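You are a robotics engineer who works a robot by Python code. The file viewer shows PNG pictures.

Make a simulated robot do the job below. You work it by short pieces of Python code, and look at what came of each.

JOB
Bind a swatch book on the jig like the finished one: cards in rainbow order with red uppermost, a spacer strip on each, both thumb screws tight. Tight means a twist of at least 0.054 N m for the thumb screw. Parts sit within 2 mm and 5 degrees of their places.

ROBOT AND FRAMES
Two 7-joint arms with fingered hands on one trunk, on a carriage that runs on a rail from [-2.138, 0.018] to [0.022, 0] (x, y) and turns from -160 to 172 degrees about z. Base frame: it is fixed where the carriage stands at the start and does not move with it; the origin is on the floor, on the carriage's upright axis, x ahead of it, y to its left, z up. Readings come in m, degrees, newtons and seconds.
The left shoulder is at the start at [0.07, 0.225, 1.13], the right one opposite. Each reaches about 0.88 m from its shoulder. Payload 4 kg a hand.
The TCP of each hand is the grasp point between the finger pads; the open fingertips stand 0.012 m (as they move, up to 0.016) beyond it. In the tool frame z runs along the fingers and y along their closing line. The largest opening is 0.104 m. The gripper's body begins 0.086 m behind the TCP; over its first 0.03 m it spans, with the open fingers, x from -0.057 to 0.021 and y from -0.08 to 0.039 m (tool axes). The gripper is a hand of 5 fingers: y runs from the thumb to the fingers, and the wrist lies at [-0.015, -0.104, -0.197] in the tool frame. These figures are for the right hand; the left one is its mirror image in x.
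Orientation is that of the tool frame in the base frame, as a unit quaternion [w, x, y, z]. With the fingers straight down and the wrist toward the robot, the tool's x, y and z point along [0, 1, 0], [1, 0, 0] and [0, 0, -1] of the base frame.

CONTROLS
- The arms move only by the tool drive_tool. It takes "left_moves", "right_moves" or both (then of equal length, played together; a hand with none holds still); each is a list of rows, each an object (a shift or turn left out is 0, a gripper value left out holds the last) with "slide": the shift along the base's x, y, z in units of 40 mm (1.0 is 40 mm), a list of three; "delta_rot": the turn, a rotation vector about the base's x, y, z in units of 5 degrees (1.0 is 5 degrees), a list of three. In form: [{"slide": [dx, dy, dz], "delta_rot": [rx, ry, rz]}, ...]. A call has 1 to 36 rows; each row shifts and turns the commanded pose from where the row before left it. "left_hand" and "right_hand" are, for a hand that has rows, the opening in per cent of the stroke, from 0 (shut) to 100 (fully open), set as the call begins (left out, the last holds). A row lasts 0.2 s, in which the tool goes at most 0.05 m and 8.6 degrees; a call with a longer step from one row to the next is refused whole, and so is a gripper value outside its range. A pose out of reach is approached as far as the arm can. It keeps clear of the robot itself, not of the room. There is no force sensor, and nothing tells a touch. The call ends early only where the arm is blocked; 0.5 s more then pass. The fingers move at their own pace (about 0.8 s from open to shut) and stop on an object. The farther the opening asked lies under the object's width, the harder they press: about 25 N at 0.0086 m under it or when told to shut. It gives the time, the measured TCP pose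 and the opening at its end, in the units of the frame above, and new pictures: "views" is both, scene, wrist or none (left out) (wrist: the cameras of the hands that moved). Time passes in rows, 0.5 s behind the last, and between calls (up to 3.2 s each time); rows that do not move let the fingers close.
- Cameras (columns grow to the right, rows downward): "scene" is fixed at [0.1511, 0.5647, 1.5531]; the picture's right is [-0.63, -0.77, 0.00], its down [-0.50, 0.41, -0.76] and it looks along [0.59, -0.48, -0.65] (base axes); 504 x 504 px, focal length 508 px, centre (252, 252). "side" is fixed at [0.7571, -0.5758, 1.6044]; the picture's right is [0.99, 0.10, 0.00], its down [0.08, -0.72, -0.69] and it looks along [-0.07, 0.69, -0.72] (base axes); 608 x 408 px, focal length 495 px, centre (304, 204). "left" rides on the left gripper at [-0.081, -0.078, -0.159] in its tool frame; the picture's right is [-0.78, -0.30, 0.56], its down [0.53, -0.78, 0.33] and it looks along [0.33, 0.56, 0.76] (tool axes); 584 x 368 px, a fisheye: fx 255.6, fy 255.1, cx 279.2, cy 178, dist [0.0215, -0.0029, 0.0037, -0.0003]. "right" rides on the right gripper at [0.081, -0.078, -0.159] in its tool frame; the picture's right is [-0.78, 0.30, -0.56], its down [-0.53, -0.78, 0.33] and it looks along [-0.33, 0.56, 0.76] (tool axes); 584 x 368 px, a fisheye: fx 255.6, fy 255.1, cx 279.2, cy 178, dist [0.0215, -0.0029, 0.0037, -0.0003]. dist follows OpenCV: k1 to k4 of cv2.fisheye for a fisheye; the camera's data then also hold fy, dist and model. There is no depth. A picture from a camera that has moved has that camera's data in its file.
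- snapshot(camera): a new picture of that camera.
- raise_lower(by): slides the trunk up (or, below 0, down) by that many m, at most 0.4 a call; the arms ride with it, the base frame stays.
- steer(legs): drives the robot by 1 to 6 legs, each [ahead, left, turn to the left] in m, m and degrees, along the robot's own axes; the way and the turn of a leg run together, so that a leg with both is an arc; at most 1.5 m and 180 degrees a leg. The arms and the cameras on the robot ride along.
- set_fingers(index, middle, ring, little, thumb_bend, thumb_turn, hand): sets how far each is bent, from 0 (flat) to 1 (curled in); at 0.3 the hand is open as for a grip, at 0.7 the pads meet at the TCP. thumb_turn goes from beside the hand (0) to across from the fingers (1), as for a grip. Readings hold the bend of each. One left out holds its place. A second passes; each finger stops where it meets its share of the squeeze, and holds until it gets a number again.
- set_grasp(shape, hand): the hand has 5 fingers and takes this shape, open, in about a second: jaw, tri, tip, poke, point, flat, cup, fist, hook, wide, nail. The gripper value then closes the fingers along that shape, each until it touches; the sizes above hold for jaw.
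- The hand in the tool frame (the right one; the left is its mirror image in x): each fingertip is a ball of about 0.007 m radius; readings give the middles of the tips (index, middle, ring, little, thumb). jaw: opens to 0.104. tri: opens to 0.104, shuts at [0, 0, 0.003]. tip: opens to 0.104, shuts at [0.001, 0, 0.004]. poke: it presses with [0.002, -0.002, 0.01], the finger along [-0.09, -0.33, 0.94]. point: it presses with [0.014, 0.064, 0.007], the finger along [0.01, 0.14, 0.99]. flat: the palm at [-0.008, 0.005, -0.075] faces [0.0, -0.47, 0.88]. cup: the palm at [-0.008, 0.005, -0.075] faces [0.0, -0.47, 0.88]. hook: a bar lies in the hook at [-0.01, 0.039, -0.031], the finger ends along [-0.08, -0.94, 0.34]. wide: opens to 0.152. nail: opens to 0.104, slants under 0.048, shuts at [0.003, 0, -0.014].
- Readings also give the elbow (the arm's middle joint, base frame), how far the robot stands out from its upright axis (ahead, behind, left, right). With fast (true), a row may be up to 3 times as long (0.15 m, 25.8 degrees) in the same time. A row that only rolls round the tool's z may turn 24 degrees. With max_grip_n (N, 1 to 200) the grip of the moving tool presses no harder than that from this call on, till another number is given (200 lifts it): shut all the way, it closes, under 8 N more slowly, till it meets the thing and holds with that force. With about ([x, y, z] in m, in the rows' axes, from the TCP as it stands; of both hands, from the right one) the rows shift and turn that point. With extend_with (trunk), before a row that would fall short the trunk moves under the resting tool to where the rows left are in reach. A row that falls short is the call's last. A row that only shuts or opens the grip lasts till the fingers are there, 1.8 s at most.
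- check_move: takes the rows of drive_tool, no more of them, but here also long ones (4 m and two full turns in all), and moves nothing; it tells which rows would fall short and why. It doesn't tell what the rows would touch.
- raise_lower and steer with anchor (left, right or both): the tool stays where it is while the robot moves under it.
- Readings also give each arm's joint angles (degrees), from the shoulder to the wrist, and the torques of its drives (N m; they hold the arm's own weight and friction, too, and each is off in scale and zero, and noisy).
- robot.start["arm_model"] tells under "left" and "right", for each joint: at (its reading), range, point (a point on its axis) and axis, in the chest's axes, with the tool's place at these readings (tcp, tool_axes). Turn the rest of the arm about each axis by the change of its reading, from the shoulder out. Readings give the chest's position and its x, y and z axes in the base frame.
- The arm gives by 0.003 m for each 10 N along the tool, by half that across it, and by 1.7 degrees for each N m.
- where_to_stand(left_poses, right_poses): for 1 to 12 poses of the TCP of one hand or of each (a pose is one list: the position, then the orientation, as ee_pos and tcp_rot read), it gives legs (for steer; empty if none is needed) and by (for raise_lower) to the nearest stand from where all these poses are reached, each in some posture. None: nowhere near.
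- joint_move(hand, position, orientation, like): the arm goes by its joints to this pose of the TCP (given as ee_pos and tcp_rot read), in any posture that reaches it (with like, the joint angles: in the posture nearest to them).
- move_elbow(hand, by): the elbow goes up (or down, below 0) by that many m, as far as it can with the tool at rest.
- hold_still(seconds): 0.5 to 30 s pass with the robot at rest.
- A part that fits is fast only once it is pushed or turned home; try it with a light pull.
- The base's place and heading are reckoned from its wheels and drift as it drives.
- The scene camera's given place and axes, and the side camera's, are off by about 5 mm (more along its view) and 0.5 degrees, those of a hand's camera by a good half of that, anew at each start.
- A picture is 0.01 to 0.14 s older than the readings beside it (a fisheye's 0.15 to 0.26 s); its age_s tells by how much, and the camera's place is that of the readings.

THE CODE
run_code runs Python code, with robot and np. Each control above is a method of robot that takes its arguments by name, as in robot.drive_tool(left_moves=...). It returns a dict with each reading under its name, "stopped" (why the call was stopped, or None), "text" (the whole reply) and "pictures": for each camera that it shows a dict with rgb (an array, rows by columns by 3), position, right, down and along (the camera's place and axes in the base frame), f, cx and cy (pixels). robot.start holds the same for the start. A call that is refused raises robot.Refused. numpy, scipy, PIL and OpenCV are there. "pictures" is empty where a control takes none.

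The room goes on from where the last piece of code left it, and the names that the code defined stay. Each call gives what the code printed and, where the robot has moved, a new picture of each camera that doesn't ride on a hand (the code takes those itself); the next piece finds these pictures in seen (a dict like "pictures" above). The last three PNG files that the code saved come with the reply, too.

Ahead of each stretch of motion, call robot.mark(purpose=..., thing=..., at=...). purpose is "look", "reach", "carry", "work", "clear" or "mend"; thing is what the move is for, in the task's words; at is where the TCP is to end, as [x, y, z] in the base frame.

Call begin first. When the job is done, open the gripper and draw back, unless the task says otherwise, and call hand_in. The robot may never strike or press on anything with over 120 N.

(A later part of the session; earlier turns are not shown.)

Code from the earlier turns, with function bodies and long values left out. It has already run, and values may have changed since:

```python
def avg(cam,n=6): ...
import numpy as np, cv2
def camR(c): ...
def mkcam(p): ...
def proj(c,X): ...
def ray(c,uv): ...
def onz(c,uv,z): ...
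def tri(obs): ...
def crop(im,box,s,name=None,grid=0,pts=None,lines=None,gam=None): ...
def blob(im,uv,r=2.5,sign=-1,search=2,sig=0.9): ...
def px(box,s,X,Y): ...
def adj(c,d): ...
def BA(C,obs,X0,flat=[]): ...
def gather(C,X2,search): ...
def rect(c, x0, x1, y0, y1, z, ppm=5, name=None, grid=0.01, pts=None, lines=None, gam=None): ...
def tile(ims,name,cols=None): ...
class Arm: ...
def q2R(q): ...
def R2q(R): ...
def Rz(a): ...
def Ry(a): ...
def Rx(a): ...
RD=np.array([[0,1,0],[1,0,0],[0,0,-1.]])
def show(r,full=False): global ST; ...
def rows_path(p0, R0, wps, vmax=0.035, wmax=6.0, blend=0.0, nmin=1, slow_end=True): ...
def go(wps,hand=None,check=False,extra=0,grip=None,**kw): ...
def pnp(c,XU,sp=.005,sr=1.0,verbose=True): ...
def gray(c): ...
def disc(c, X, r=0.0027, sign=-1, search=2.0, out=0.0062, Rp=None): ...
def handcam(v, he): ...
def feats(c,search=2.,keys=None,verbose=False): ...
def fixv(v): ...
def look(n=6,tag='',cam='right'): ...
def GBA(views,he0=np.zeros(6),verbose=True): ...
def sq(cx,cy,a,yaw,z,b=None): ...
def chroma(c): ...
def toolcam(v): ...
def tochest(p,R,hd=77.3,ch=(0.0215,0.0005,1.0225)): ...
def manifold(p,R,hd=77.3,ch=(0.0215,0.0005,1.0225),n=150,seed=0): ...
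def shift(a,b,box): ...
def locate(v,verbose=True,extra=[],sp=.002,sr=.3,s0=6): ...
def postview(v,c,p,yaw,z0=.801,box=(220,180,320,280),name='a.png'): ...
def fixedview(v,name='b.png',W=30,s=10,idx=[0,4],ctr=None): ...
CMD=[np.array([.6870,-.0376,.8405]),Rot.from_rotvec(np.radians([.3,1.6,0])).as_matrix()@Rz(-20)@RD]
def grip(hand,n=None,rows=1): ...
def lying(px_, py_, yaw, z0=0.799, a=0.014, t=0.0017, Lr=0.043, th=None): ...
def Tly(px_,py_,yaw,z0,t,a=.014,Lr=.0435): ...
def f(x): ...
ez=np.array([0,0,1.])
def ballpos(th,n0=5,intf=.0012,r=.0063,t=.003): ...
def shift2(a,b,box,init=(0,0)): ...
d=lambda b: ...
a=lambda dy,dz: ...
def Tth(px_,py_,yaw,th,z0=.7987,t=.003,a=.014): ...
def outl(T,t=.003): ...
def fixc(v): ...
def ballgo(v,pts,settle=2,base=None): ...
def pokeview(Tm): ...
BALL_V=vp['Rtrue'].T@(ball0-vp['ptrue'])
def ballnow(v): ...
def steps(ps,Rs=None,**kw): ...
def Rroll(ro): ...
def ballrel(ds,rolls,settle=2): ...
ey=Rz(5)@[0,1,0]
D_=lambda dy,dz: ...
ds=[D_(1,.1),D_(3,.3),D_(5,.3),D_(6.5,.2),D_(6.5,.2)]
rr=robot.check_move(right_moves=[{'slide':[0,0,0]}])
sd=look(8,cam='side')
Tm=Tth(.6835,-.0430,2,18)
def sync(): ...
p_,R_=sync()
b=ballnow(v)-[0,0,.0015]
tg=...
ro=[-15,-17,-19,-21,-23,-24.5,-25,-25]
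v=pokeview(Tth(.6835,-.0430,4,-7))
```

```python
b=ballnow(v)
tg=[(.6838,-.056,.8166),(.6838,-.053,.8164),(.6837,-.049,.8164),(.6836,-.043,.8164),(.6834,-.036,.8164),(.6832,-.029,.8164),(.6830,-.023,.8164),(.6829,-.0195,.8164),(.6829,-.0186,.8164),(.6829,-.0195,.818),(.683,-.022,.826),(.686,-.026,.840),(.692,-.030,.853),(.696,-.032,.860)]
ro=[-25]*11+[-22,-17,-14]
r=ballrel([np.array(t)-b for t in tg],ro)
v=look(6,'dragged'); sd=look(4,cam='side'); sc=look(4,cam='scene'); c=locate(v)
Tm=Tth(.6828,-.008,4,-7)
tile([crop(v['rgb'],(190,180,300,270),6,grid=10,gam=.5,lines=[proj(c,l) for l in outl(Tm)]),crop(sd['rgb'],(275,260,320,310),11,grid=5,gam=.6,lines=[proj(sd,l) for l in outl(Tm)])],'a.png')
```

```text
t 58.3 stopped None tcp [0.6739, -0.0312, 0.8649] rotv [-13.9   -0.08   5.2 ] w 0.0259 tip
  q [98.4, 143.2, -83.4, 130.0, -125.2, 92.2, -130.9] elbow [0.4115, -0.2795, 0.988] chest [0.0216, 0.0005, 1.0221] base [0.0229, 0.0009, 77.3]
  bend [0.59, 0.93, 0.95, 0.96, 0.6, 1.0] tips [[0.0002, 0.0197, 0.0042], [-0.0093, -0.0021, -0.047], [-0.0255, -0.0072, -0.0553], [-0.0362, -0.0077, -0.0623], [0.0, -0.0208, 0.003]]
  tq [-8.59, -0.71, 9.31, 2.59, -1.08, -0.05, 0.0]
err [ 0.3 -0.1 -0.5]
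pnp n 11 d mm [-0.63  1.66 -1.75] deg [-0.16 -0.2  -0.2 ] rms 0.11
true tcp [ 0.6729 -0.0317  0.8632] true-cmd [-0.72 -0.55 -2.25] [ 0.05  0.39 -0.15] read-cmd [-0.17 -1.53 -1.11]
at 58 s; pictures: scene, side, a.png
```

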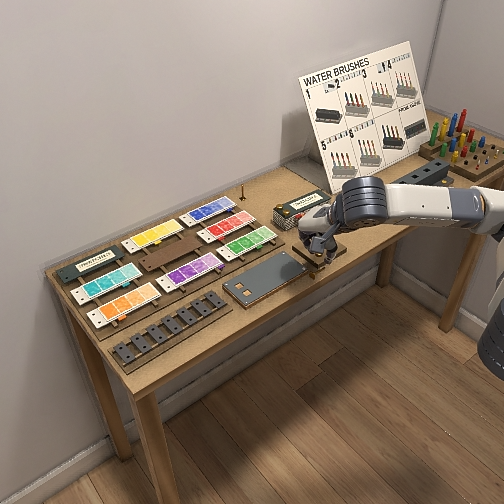

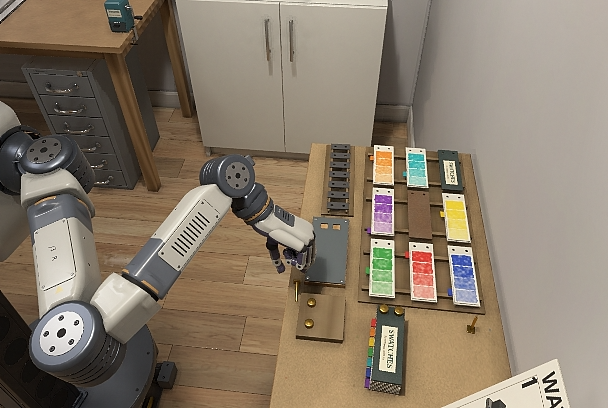

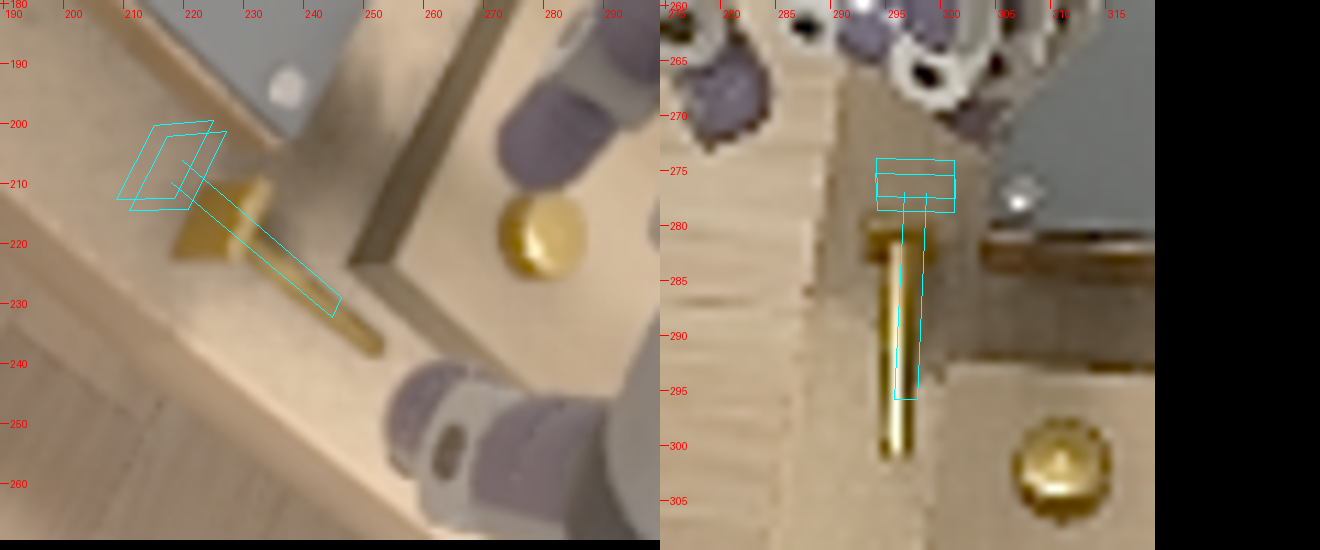

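```python
Tm=Tth(.6812,-.0195,4,-7)
tile([crop(v['rgb'],(210,200,260,245),14,grid=5,gam=.5,lines=[proj(fixc(v),l) for l in outl(Tm)]),crop(sd['rgb'],(284,272,312,306),18,grid=2,gam=.6,lines=[proj(sd,l) for l in outl(Tm)])],'a.png')
crop(sc['rgb'],(298,258,335,288),20,'b.png',grid=2,gam=.6,lines=[proj(sc,l) for l in outl(Tm)])
print(ballnow(v))
```

```text
[ 0.69647558 -0.03246716  0.85853996]
at 58 s; pictures: a.png, b.png
```

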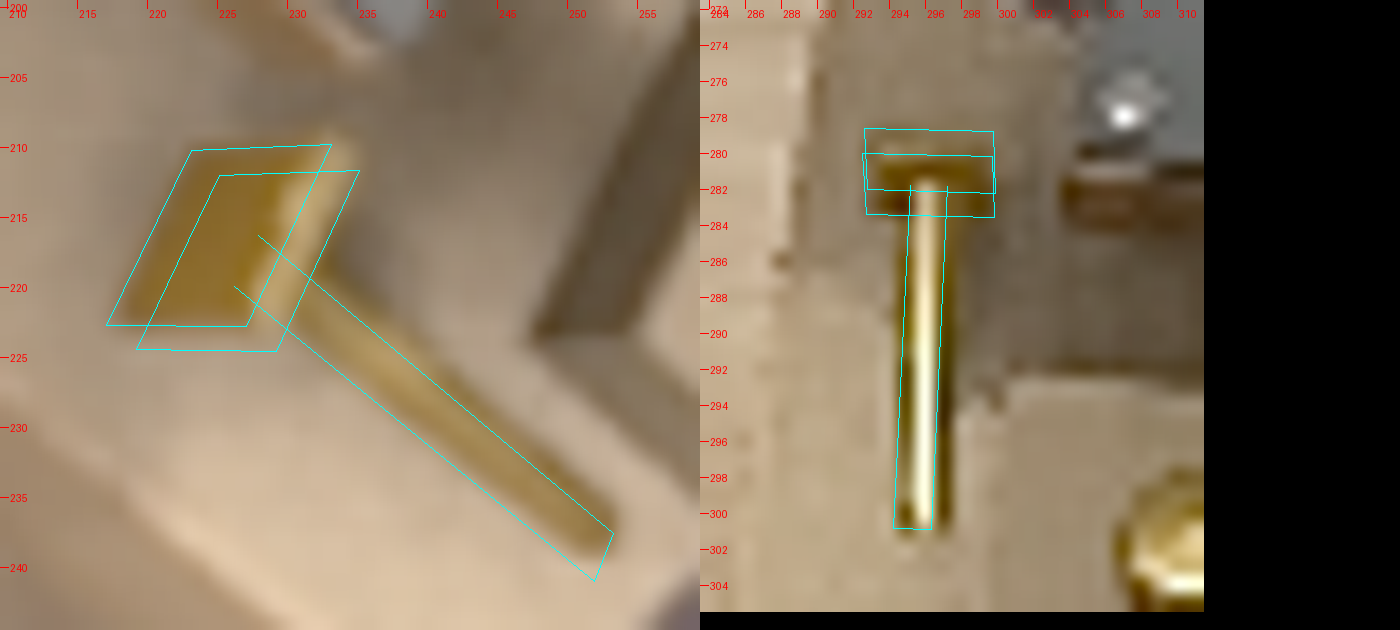

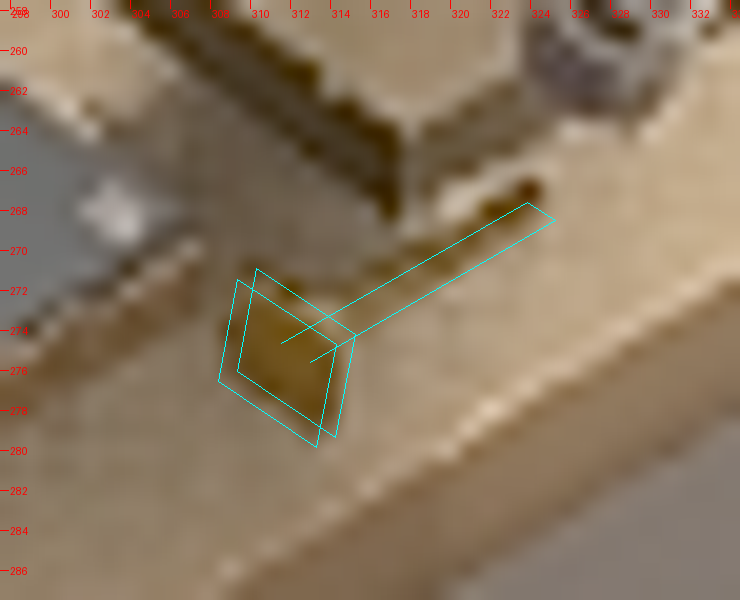

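```python
b=CMD[0]+np.array([-.0011,-.0001,-.0012])+CMD[1]@BALL_V
tg=[(.693,-.033,.852),(.688,-.034,.842),(.684,-.0345,.831),(.683,-.0345,.823),(.6829,-.034,.819),(.6828,-.033,.8178),(.6827,-.031,.8178),(.6825,-.028,.8178),(.6823,-.025,.8178),(.6820,-.022,.8178),(.6818,-.0195,.8178)]
ro=[-16,-19,-22,-24.5]+[-25]*7
r=ballrel([np.array(t)-b for t in tg],ro)
v=pokeview(Tth(.6820,-.0196,5,30))
```

```text
t 61.2 stopped None tcp [0.6596, -0.0168, 0.8229] rotv [-25.16  -0.98   4.98] w 0.0259 tip
  q [90.4, 136.2, -93.8, 134.0, -135.7, 95.0, -119.3] elbow [0.4469, -0.2631, 1.0242] chest [0.0212, -0.0006, 1.0264] base [0.0229, 0.0009, 77.3]
  bend [0.59, 0.93, 0.95, 0.96, 0.6, 1.0] tips [[0.0002, 0.0197, 0.0042], [-0.0093, -0.0021, -0.047], [-0.0255, -0.0072, -0.0553], [-0.0362, -0.0077, -0.0623], [0.0, -0.0208, 0.003]]
  tq [-7.97, -0.81, 8.65, 1.98, -0.8, 0.26, -0.03]
err [ 0.4  1.1 -0.3]
pnp n 3 d mm [-1.05 -0.47 -1.29] deg [-0.01  0.01 -0.1 ] rms 0.05
true tcp [ 0.6567 -0.0177  0.8222] true-cmd [-2.45  0.19 -0.99] [ 0.13  0.21 -0.2 ] read-cmd [-1.14  0.83  0.29]
ball [ 0.6804 -0.0193  0.8183]
at 61 s; pictures: scene, side, a.png
```

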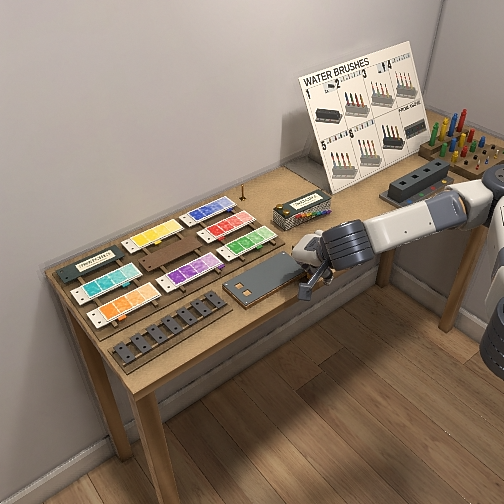

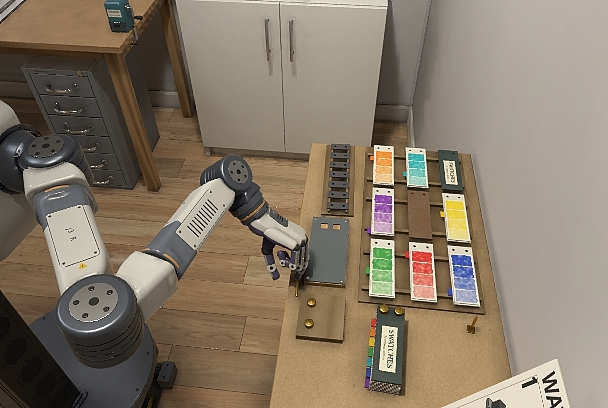

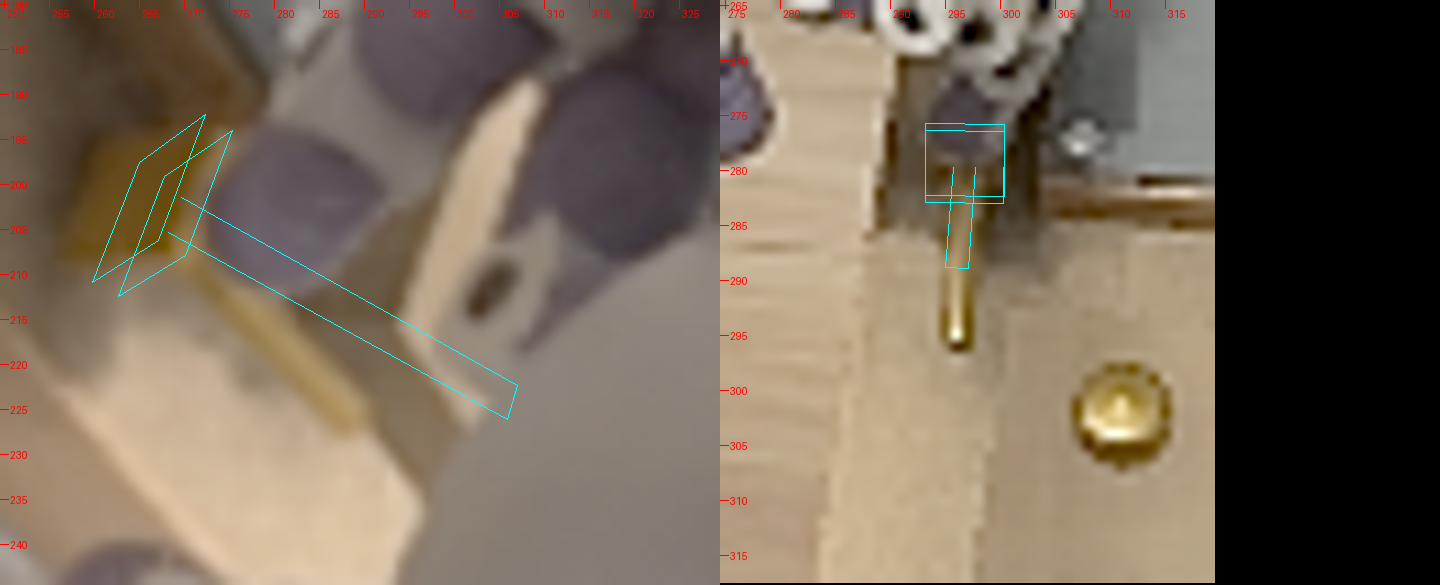

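```python
b=ballnow(v)-[0,0,.0003]
tg=[(.6808,-.0195,.8172),(.6812,-.018,.8168),(.6816,-.016,.8168),(.6820,-.0145,.8168),(.6820,-.0140,.8168),(.6820,-.017,.8185),(.683,-.021,.826),(.688,-.026,.838),(.698,-.032,.852),(.704,-.034,.858)]
ro=[-25]*7+[-21,-15,-11]
r=ballrel([np.array(t)-b for t in tg],ro)
v=look(6,'dragged2'); sd=look(4,cam='side'); sc=look(4,cam='scene'); c=locate(v)
Tm=Tth(.6815,-.006,4,-7)
tile([crop(v['rgb'],(180,180,290,270),6,grid=10,gam=.5,lines=[proj(fixc(v),l) for l in outl(Tm)]),crop(sd['rgb'],(275,260,320,310),11,grid=5,gam=.6,lines=[proj(sd,l) for l in outl(Tm)])],'a.png')
```

```text
t 64.0 stopped None tcp [0.6827, -0.0336, 0.864] rotv [-11.12  -0.24   5.03] w 0.0262 tip
  q [95.2, 144.2, -82.3, 128.0, -122.5, 87.1, -130.2] elbow [0.4072, -0.2842, 0.9952] chest [0.0215, 0.0001, 1.02] base [0.0229, 0.0009, 77.3]
  bend [0.59, 0.93, 0.95, 0.96, 0.6, 1.0] tips [[0.0002, 0.0197, 0.0042], [-0.0093, -0.0021, -0.047], [-0.0255, -0.0072, -0.0553], [-0.0362, -0.0077, -0.0623], [0.0, -0.0208, 0.003]]
  tq [-9.35, -0.81, 9.54, 1.93, -0.78, -0.01, -0.07]
err [-0.1 -0.1  0.4]
pnp n 11 d mm [-0.17  0.3  -2.8 ] deg [ 0.01 -0.02 -0.14] rms 0.11
true tcp [ 0.6821 -0.033   0.8619] true-cmd [-0.75  0.58 -1.66] [ 0.03  0.28 -0.06] read-cmd [-0.38  0.46  1.13]
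at 64 s; pictures: scene, side, a.png
```

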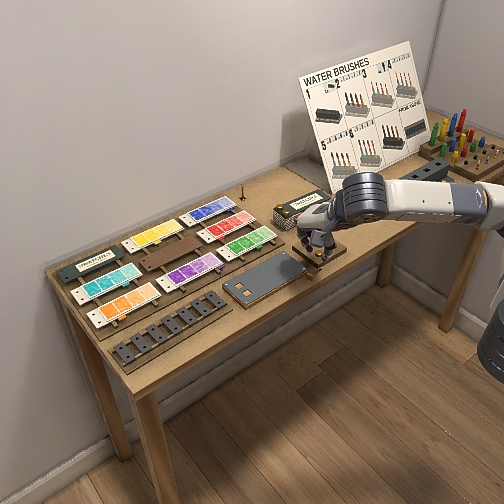

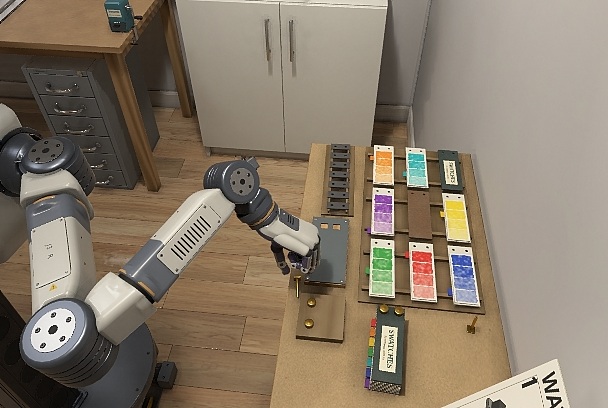

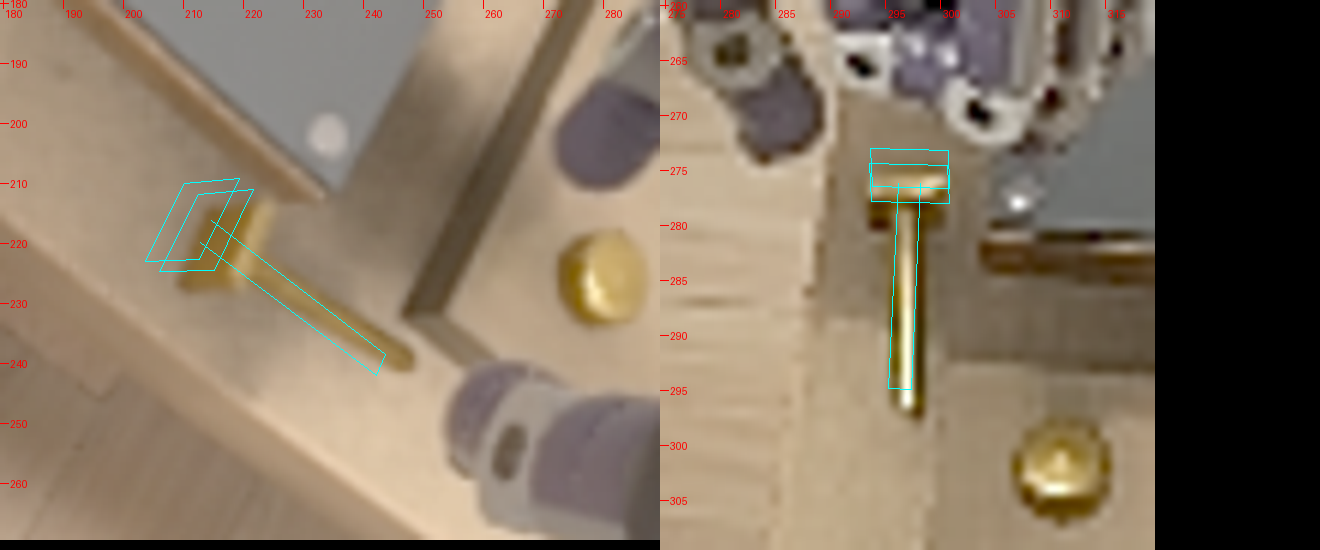

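```python
b=CMD[0]+np.array([-.0020,.0002,-.0012])+CMD[1]@BALL_V
tg=[(.701,-.033,.853),(.692,-.030,.842),(.685,-.027,.831),(.6828,-.0255,.823),(.6826,-.025,.8185),(.6826,-.0245,.8166),(.6825,-.022,.8166),(.6823,-.019,.8166),(.6820,-.016,.8166),(.6818,-.0135,.8166),(.6817,-.012,.8166)]
ro=[-13,-17,-21,-24.5]+[-25]*7
r=ballrel([np.array(t)-b for t in tg],ro)
v=pokeview(Tth(.6820,-.0115,6,30))
```

```text
t 66.7 stopped None tcp [0.6589, -0.0119, 0.8223] rotv [-24.58  -0.73   4.98] w 0.0262 tip
  q [89.6, 135.2, -92.9, 133.9, -134.6, 95.3, -118.3] elbow [0.455, -0.2555, 1.0228] chest [0.0221, -0.0002, 1.0222] base [0.0229, 0.0009, 77.3]
  bend [0.59, 0.93, 0.95, 0.96, 0.6, 1.0] tips [[0.0002, 0.0197, 0.0042], [-0.0093, -0.0021, -0.047], [-0.0255, -0.0072, -0.0553], [-0.0362, -0.0077, -0.0623], [0.0, -0.0208, 0.003]]
  tq [-7.65, -0.1, 8.64, 2.06, -1.05, 0.22, 0.02]
err [-1.1 -1.2  0.2]
pnp n 4 d mm [-0.69 -0.7  -1.56] deg [ 0.14 -0.03  0.07] rms 0.24
true tcp [ 0.6583 -0.0113  0.8208] true-cmd [-1.67 -0.58 -1.26] [ 0.52  0.46 -0.02] read-cmd [-1.21 -0.28  0.59]
ball [ 0.682  -0.0128  0.8168]
at 67 s; pictures: scene, side, a.png
```

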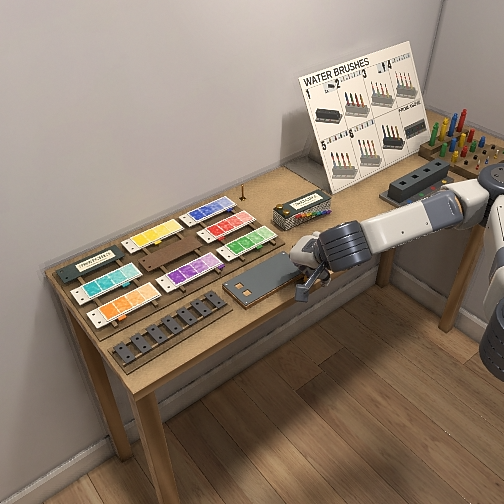

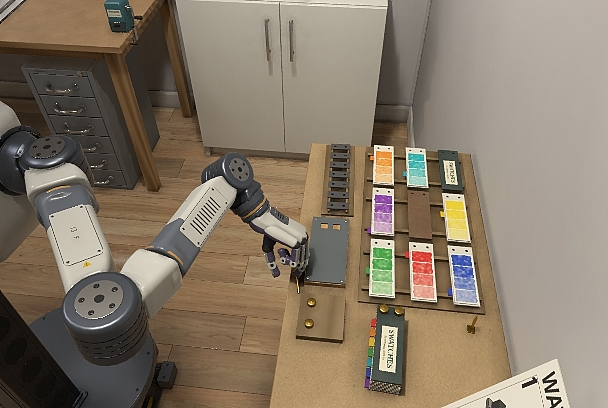

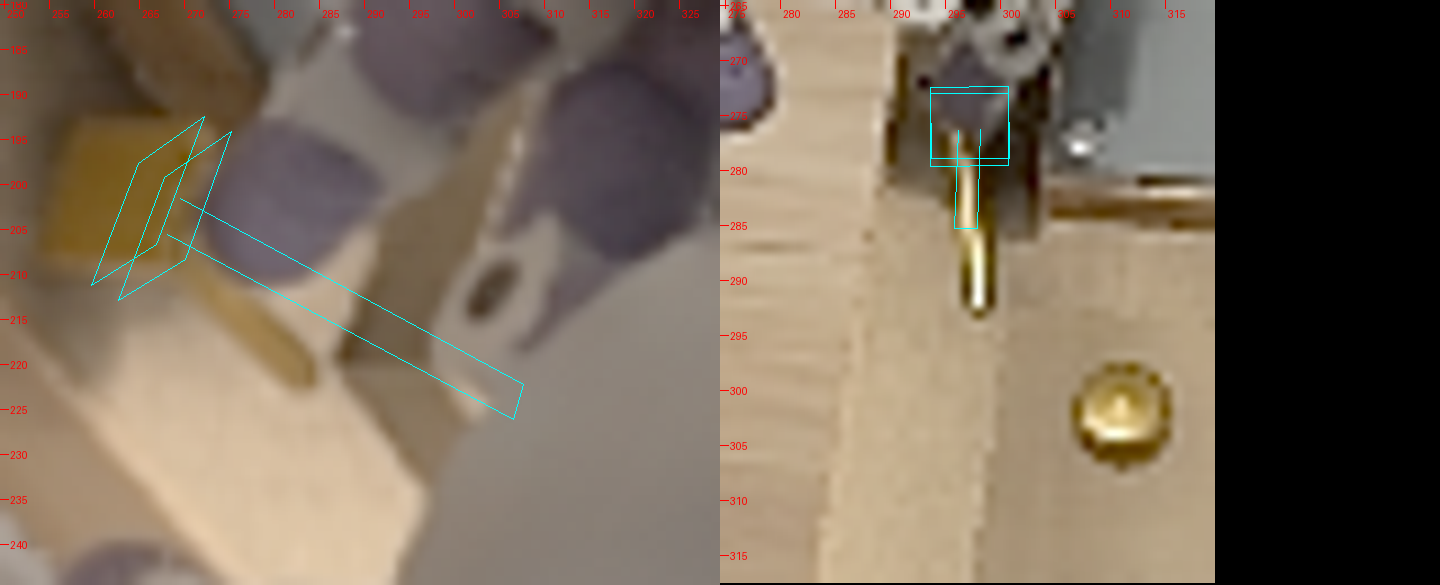

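```python
b=ballnow(v)
tg=[(.682,-.0145,.8175),(.6825,-.018,.823),(.686,-.023,.835),(.695,-.029,.849),(.703,-.033,.860),(.706,-.034,.864)]
ro=[-25,-25,-21,-16,-12,-10]
r=ballrel([np.array(t)-b for t in tg],ro)
v=look(6,'pre-steer'); c=locate(v)
r=robot.steer(legs=[[0,0,-13]],anchor='right'); show(r)
r=robot.set_grasp(shape='nail',hand='right'); show(r)
p_,R_=sync(); CMD[0]=p_; CMD[1]=R_
v=look(6,'nail open'); c=locate(v)
crop(v['rgb'],(0,0,584,368),2,'a.png')
```

```text
t 68.4 stopped None tcp [0.6829, -0.0316, 0.8699] rotv [-9.74 -0.32  5.12] w 0.0262 tip
  q [97.8, 144.6, -83.6, 127.7, -123.3, 86.9, -131.0] elbow [0.4067, -0.2839, 1.0012] chest [0.0211, -0.0012, 1.0307] base [0.0229, 0.0009, 77.3]
  bend [0.59, 0.93, 0.95, 0.96, 0.6, 1.0] tips [[0.0002, 0.0197, 0.0042], [-0.0093, -0.0021, -0.047], [-0.0255, -0.0072, -0.0553], [-0.0362, -0.0077, -0.0623], [0.0, -0.0208, 0.003]]
  tq [-9.17, -1.08, 9.26, 2.41, -0.92, -0.08, -0.03]
err [-1.2  1.3  0.3]
pnp n 12 d mm [ 0.27 -0.36 -1.52] deg [-0.2   0.1  -0.08] rms 0.11
true tcp [ 0.6832 -0.0319  0.8675] true-cmd [-0.91  1.05 -2.14] [0.1  0.38 0.06] read-cmd [-0.78  2.04 -0.82]
t 70.9 stopped None tcp [0.6835, -0.0355, 0.8709] rotv [-10.14  -0.08   4.71] w 0.0262 tip
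  q [96.4, 122.3, -86.0, 127.8, -124.0, 90.6, -121.6] elbow [0.4481, -0.313, 1.0097] chest [0.0209, -0.0003, 1.0297] base [0.0236, 0.0014, 64.3]
  bend [0.59, 0.93, 0.95, 0.96, 0.6, 1.0] tips [[0.0002, 0.0197, 0.0042], [-0.0093, -0.0021, -0.047], [-0.0255, -0.0072, -0.0553], [-0.0362, -0.0077, -0.0623], [0.0, -0.0208, 0.003]]
  tq [-4.15, -1.54, 9.91, 1.82, -0.94, -0.05, 0.02]
t 71.8 stopped None tcp [0.6836, -0.0355, 0.8708] rotv [-10.14  -0.08   4.71] w 0.0959 nail
  q [96.4, 122.4, -86.0, 127.8, -124.0, 90.5, -121.6] elbow [0.4481, -0.313, 1.0097] chest [0.0211, -0.0002, 1.0297] base [0.0236, 0.0014, 64.3]
  bend [0.31, 0.93, 0.95, 0.96, 0.34, 0.98] tips [[0.0001, 0.0569, 0.0036], [-0.0093, -0.0021, -0.047], [-0.0255, -0.0072, -0.0553], [-0.0362, -0.0077, -0.0623], [0.0006, -0.0592, 0.002]]
  tq [-3.01, -0.98, 9.6, 1.95, -0.86, 0.08, -0.03]
cmd by check [ 0.6836 -0.0349  0.8696] mine [ 0.6841 -0.0329  0.8696]
pnp n 13 d mm [-0.46  0.21 -0.72] deg [ 0.18 -0.1   0.01] rms 0.16
true tcp [ 0.6837 -0.0347  0.8678] true-cmd [ 0.15  0.21 -1.79] [ 0.31 -0.01 -0.08] read-cmd [ 0.35 -0.46 -0.9 ]
at 72 s; pictures: scene, side, a.png
```

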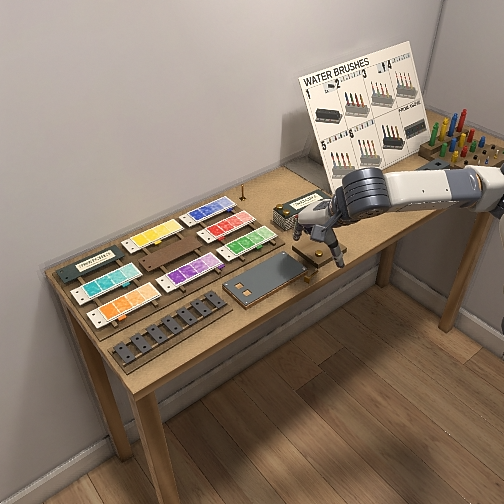

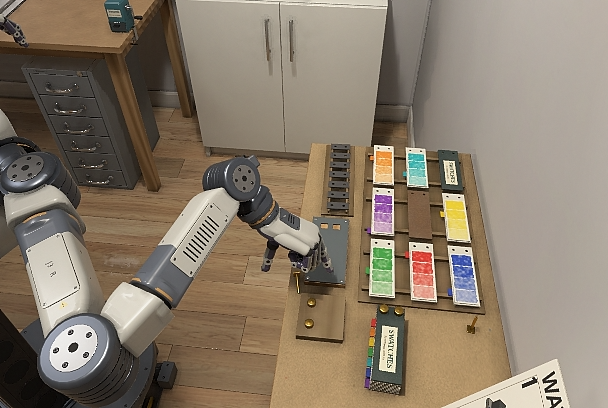

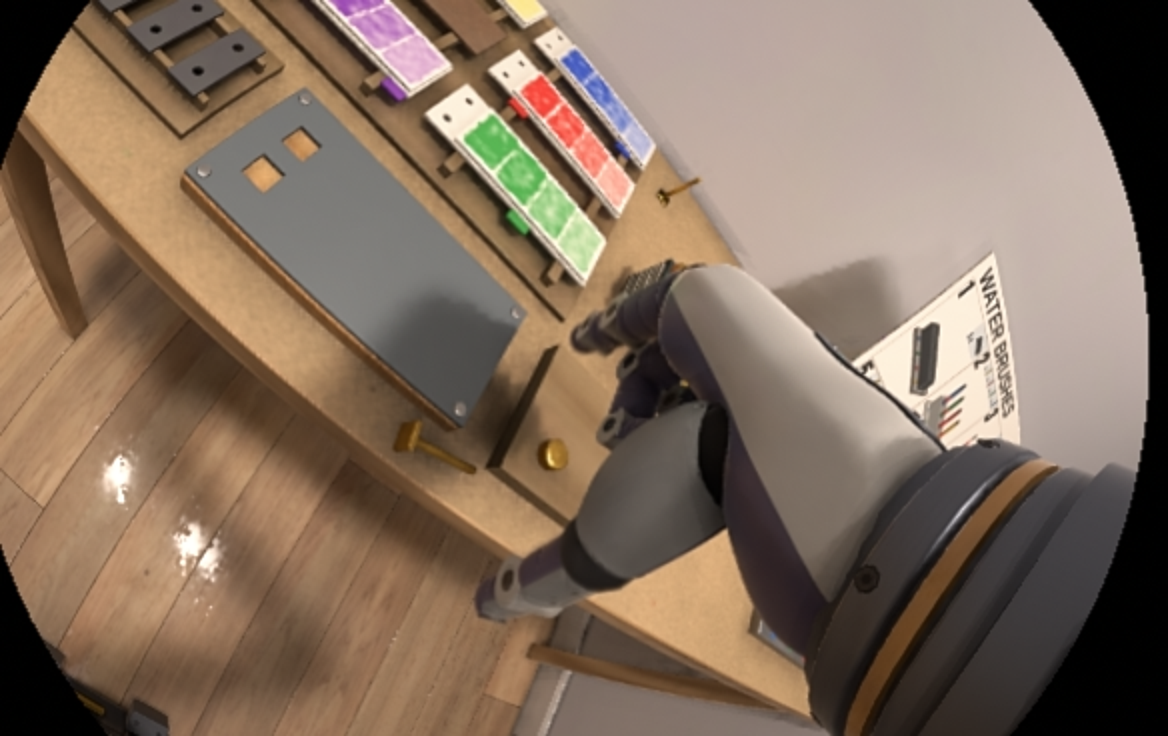

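```python
sd=look(6,cam='side'); sc=look(4,cam='scene')
Tm=Tth(.6815,-.0028,13,-7)
tile([crop(v['rgb'],(190,200,250,250),11,grid=5,gam=.5,lines=[proj(c,l) for l in outl(Tm)]),crop(sd['rgb'],(284,264,312,298),16,grid=2,gam=.6,lines=[proj(sd,l) for l in outl(Tm)])],'a.png')
print(Tm([0,0,.032]))
Rn=Rz(13)@RD
r=go([((.6865,-.0365,.830),Rn)],hand=13.5,vmax=.015,wmax=3,extra=2,grip=3)
v=look(8,'nail hover'); c=locate(v)
crop(v['rgb'],(210,170,340,280),9,'b.png',grid=10,gam=.6,lines=[proj(c,l) for l in outl(Tm)],pts=proj(toolcam(v),v['tips'][[0,4]]))
sc,sd=fixedview(v,'c.png')
```

```text
[ 0.68883668 -0.03457865  0.80211361]
t 77.6 stopped None tcp [0.6875, -0.0383, 0.8297] rotv [-0.16 -0.16 13.07] w 0.0147 nail
  q [99.7, 131.3, -93.8, 125.9, -120.5, 71.1, -131.0] elbow [0.408, -0.3368, 0.9929] chest [0.0215, -0.0002, 1.0273] base [0.0236, 0.0014, 64.3]
  bend [0.74, 0.94, 0.96, 0.97, 0.5, 1.0] tips [[0.0024, 0.0138, -0.0141], [-0.0087, -0.0044, -0.048], [-0.025, -0.0069, -0.057], [-0.0362, -0.0077, -0.0623], [0.0024, -0.0157, -0.016]]
  tq [-5.54, -1.67, 10.08, 3.0, -0.68, -0.23, 0.04]
  rows 9 err mm [ 1.  -1.8 -0.3] deg [-0.14 -0.18  0.07]
pnp n 10 d mm [ 0.43 -0.05 -2.11] deg [ 0.05  0.08 -0.1 ] rms 0.15
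true tcp [ 0.6868 -0.0376  0.8293] true-cmd [ 0.3  -1.14 -0.73] [0.01 0.06 0.03] read-cmd [ 0.21 -1.07  1.57]
at 78 s; pictures: scene, side, a.png, b.png, c.png
```

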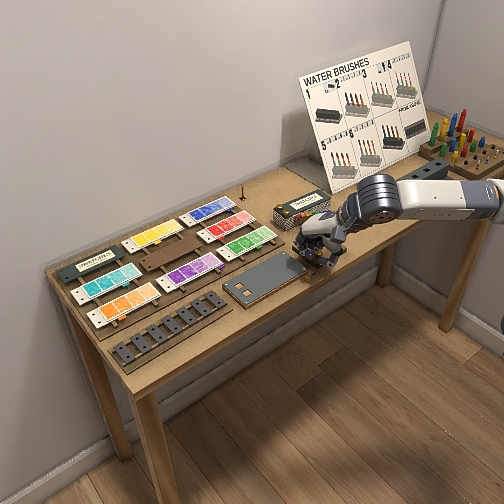

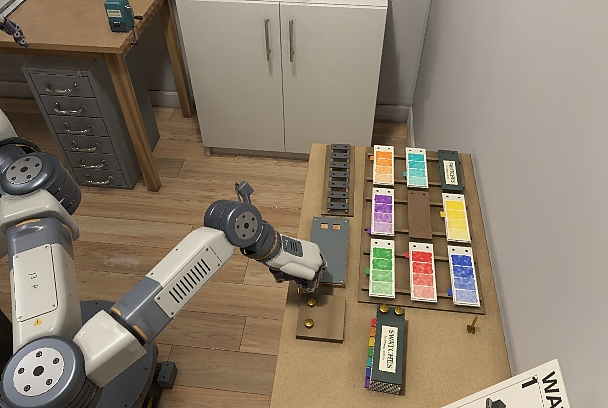

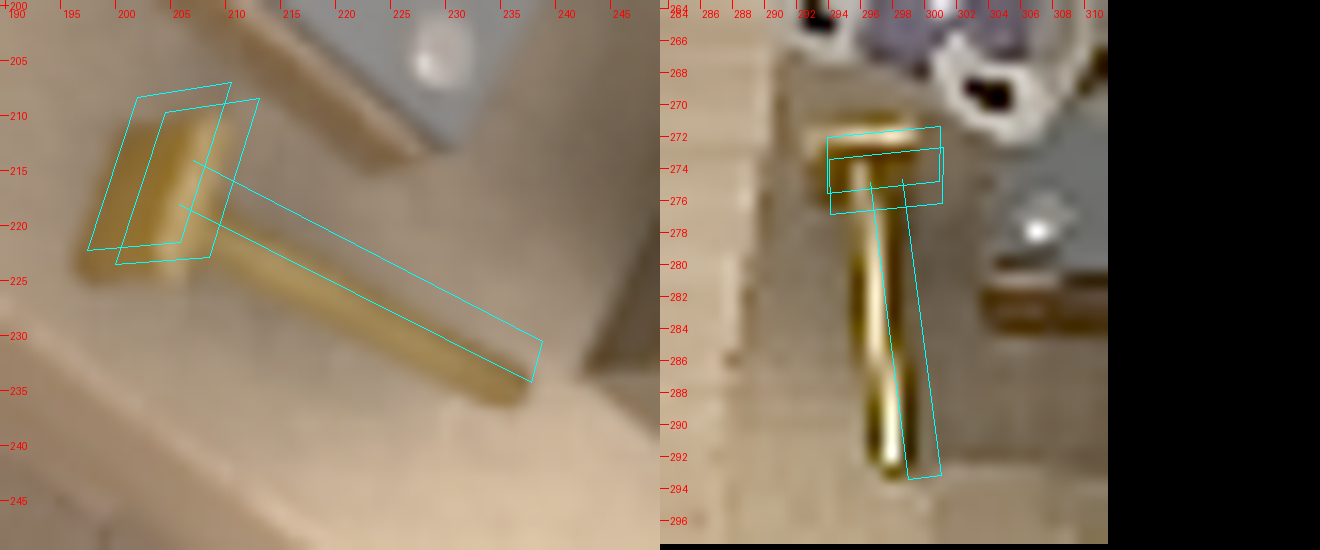

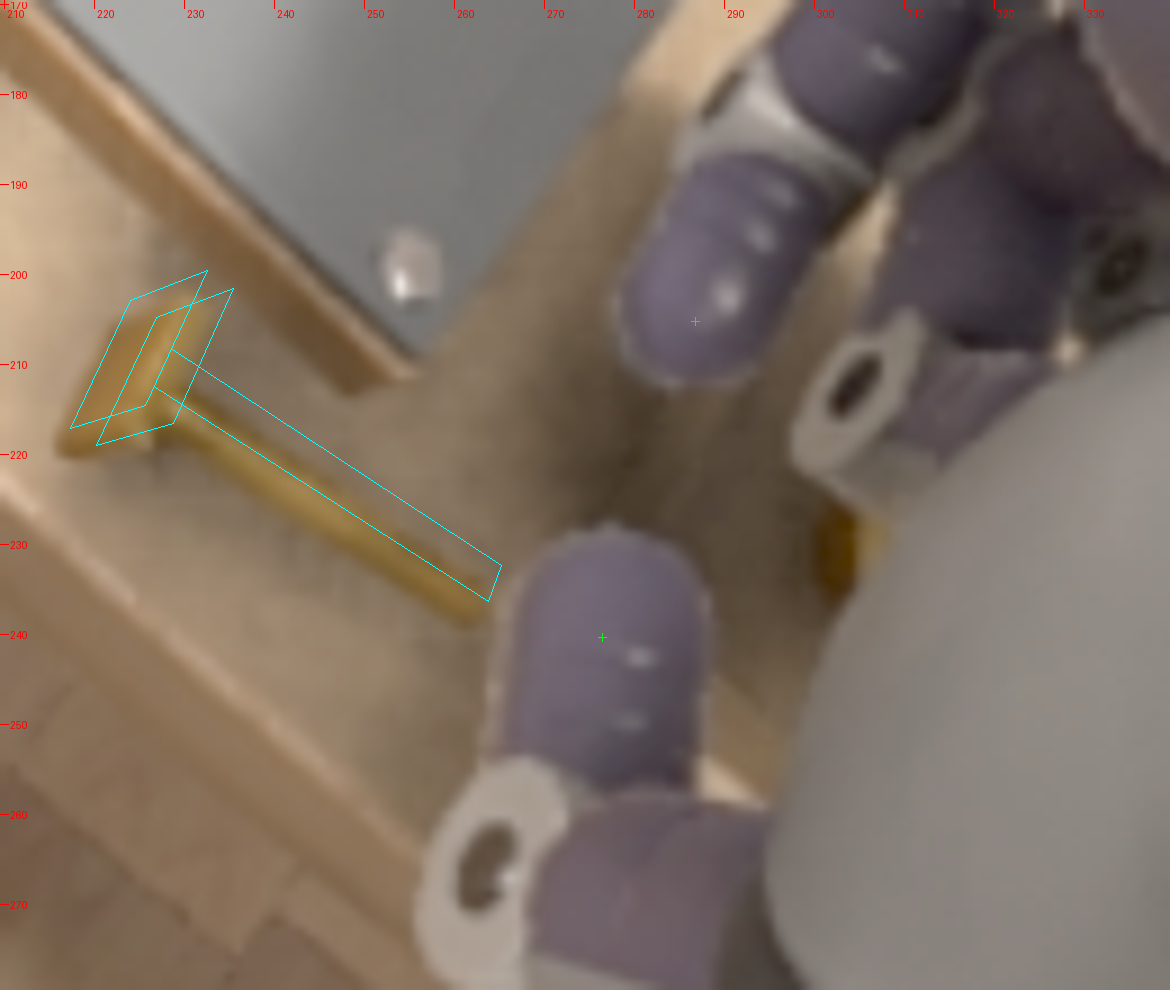

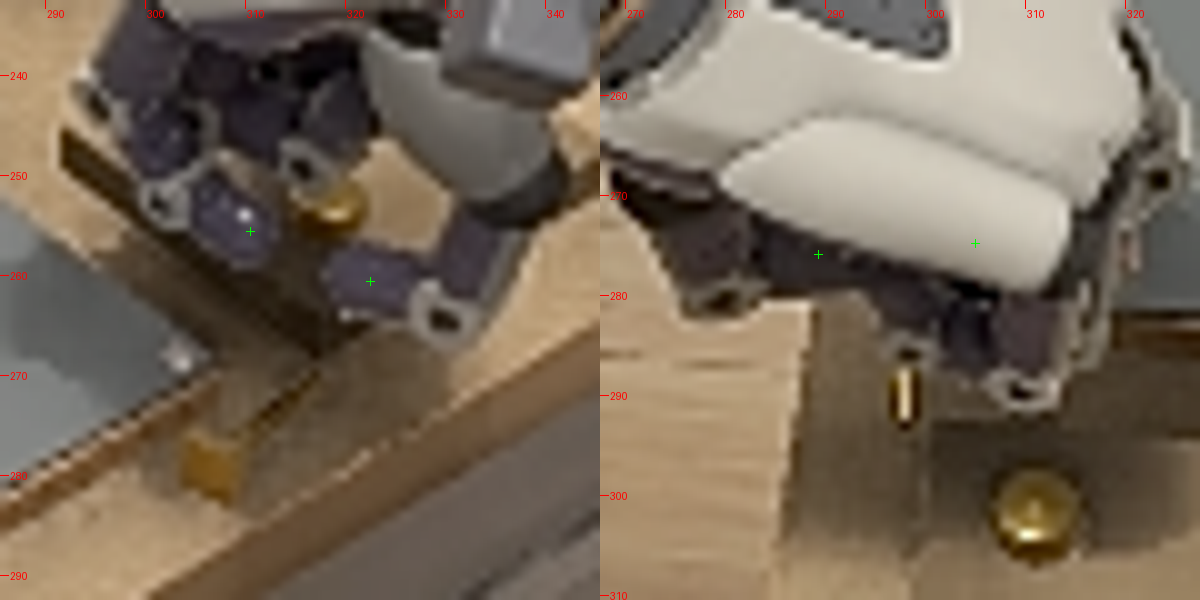

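```python
off=v['ptrue']-CMD[0]; Rn=Rz(1)@RD
tgt=np.array([.6862,-.0382,.7905])
r=go([(tgt-off+[0,0,.022],Rn),(tgt-off+[0,0,.004],Rn)],vmax=.010,wmax=3,blend=.005,extra=1)
r=steps([tgt-off+[0,0,.002],tgt-off,tgt-off,tgt-off])
v=look(8,'nail down'); c=locate(v); Tm=Tth(.6790,-.0025,12.5,-7)
crop(v['rgb'],(220,165,340,275),9,'b.png',grid=10,gam=.6,lines=[proj(c,l) for l in outl(Tm)],pts=proj(toolcam(v),v['tips'][[0,4]]))
sc,sd=fixedview(v,'c.png',ctr=np.array([.686,-.03,.805]))
```

```text
t 79.6 stopped None tcp [0.6882, -0.0372, 0.7941] rotv [-0.08 -0.24  1.05] w 0.0138 nail
  q [100.5, 128.8, -102.5, 126.8, -131.5, 73.9, -113.4] elbow [0.4171, -0.3304, 0.9905] chest [0.0218, 0.0001, 1.0324] base [0.0236, 0.0014, 64.3]
  bend [0.73, 0.93, 0.95, 0.96, 0.5, 1.0] tips [[0.0033, 0.0142, -0.0126], [-0.0094, -0.0038, -0.0465], [-0.0249, -0.0065, -0.0555], [-0.0371, -0.0079, -0.0616], [0.0018, -0.0147, -0.0151]]
  tq [-5.52, -1.48, 9.56, 3.32, -0.77, 0.01, -0.03]
  rows 9 err mm [ 2.3 -0.1 -1.1] deg [-0.08 -0.24  0.05]
t 80.5 stopped None tcp [0.6868, -0.0367, 0.795] rotv [-0.32 -0.65  0.97] w 0.0136 nail
  q [100.3, 128.7, -102.9, 127.0, -132.4, 73.7, -112.9] elbow [0.4184, -0.3296, 0.992] chest [0.0211, 0.0001, 1.0317] base [0.0236, 0.0014, 64.3]
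  bend [0.73, 0.93, 0.95, 0.96, 0.5, 1.0] tips [[0.0033, 0.0142, -0.0126], [-0.0094, -0.0038, -0.0465], [-0.0251, -0.0072, -0.0556], [-0.0364, -0.0078, -0.0618], [0.0028, -0.0148, -0.0151]]
  tq [-6.96, -1.66, 6.46, 3.57, 0.07, 0.26, 0.12]
err [0.9 0.4 3.8]
pnp n 6 d mm [ 1.02 -0.71 -1.27] deg [0.19 0.11 0.13] rms 0.36
true tcp [ 0.6877 -0.0365  0.7933] true-cmd [1.76 0.6  2.04] [-0.01 -0.38  0.21] read-cmd [0.84 0.58 3.72]
at 81 s; pictures: scene, side, b.png, c.png
```

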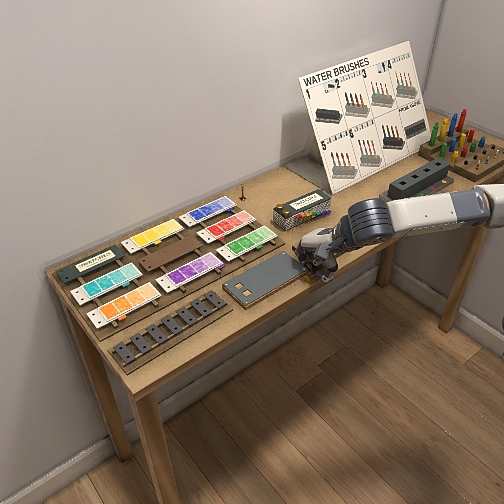

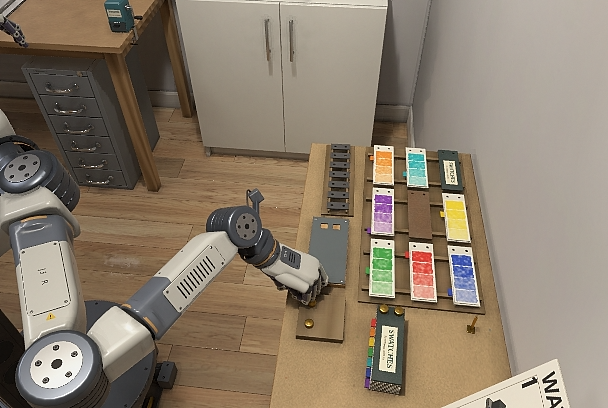

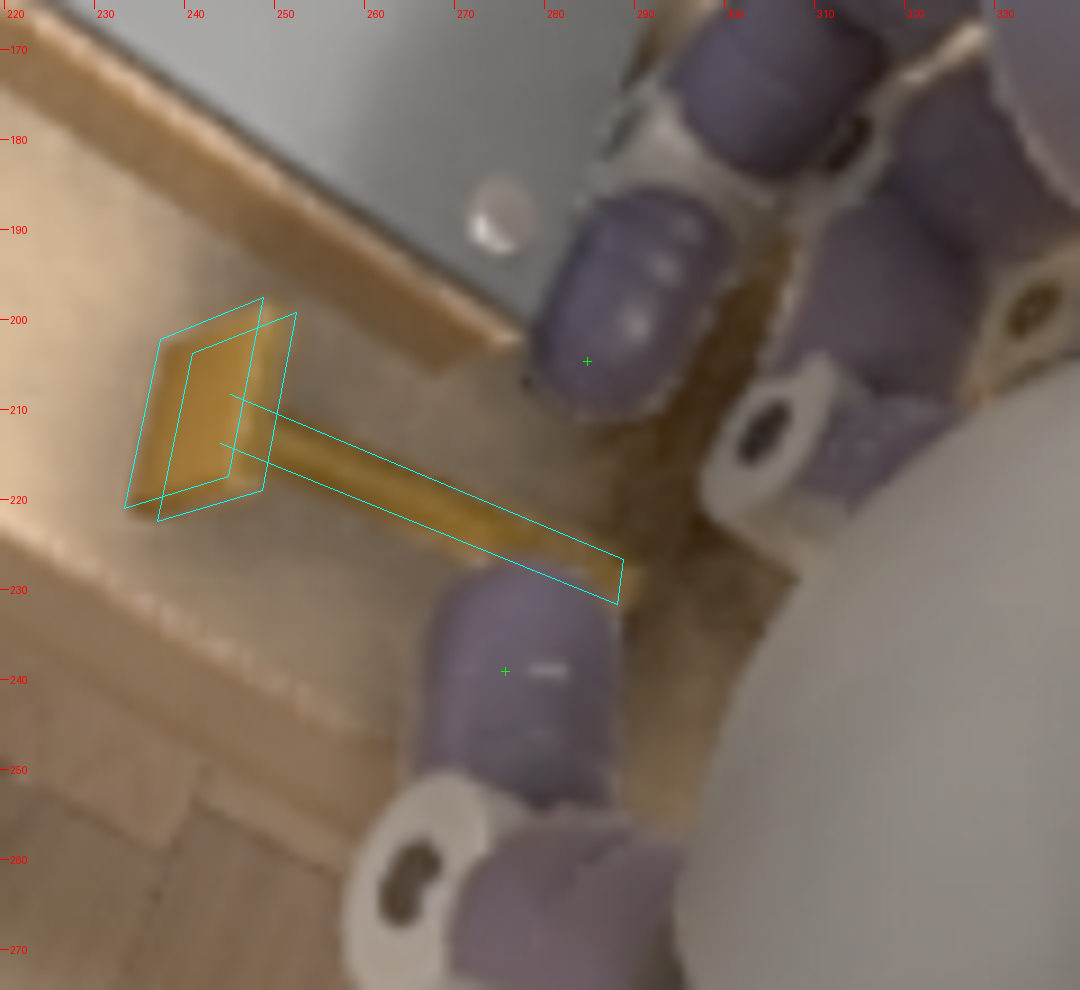

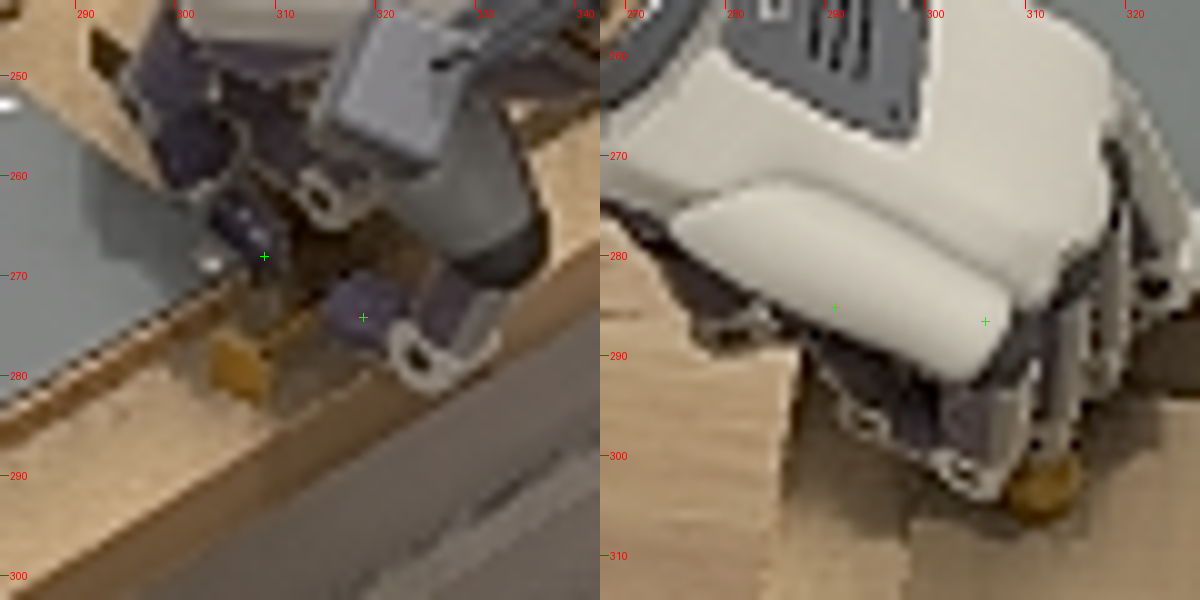

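```python
r=steps([CMD[0]+[-.0008,0,.0016]]*5,right_hand=2.5,max_grip_n=3)
v=look(8,'nail closed'); c=locate(v)
crop(v['rgb'],(220,165,340,275),9,'b.png',grid=10,gam=.6,lines=[proj(c,l) for l in outl(Tm)],pts=proj(toolcam(v),v['tips'][[0,4]]))
sc,sd=fixedview(v,'c.png',ctr=np.array([.686,-.03,.805]))
```

```text
t 81.8 stopped None tcp [0.6859, -0.0366, 0.7949] rotv [-0.24 -0.41  1.13] w 0.0033 nail
  q [100.2, 128.8, -102.6, 127.2, -132.0, 73.8, -113.0] elbow [0.4174, -0.3293, 0.9912] chest [0.0216, 0.0001, 1.0316] base [0.0236, 0.0014, 64.3]
  bend [0.75, 0.93, 0.95, 0.96, 0.5, 1.0] tips [[0.0036, 0.0091, -0.0133], [-0.0094, -0.0038, -0.0465], [-0.0251, -0.0072, -0.0556], [-0.0364, -0.0078, -0.0618], [0.003, -0.0097, -0.0158]]
  tq [-5.89, -1.41, 6.97, 3.2, 0.08, 0.17, -0.02]
err [0.8 0.5 2.1]
pnp n 5 d mm [-0.29 -0.16 -1.85] deg [ 0.12  0.01 -0.09] rms 0.15
true tcp [ 0.6861 -0.0362  0.7931] true-cmd [1.01 0.88 0.23] [ 0.   -0.29  0.21] read-cmd [1.47 0.82 2.27]
at 82 s; pictures: scene, side, b.png, c.png
```

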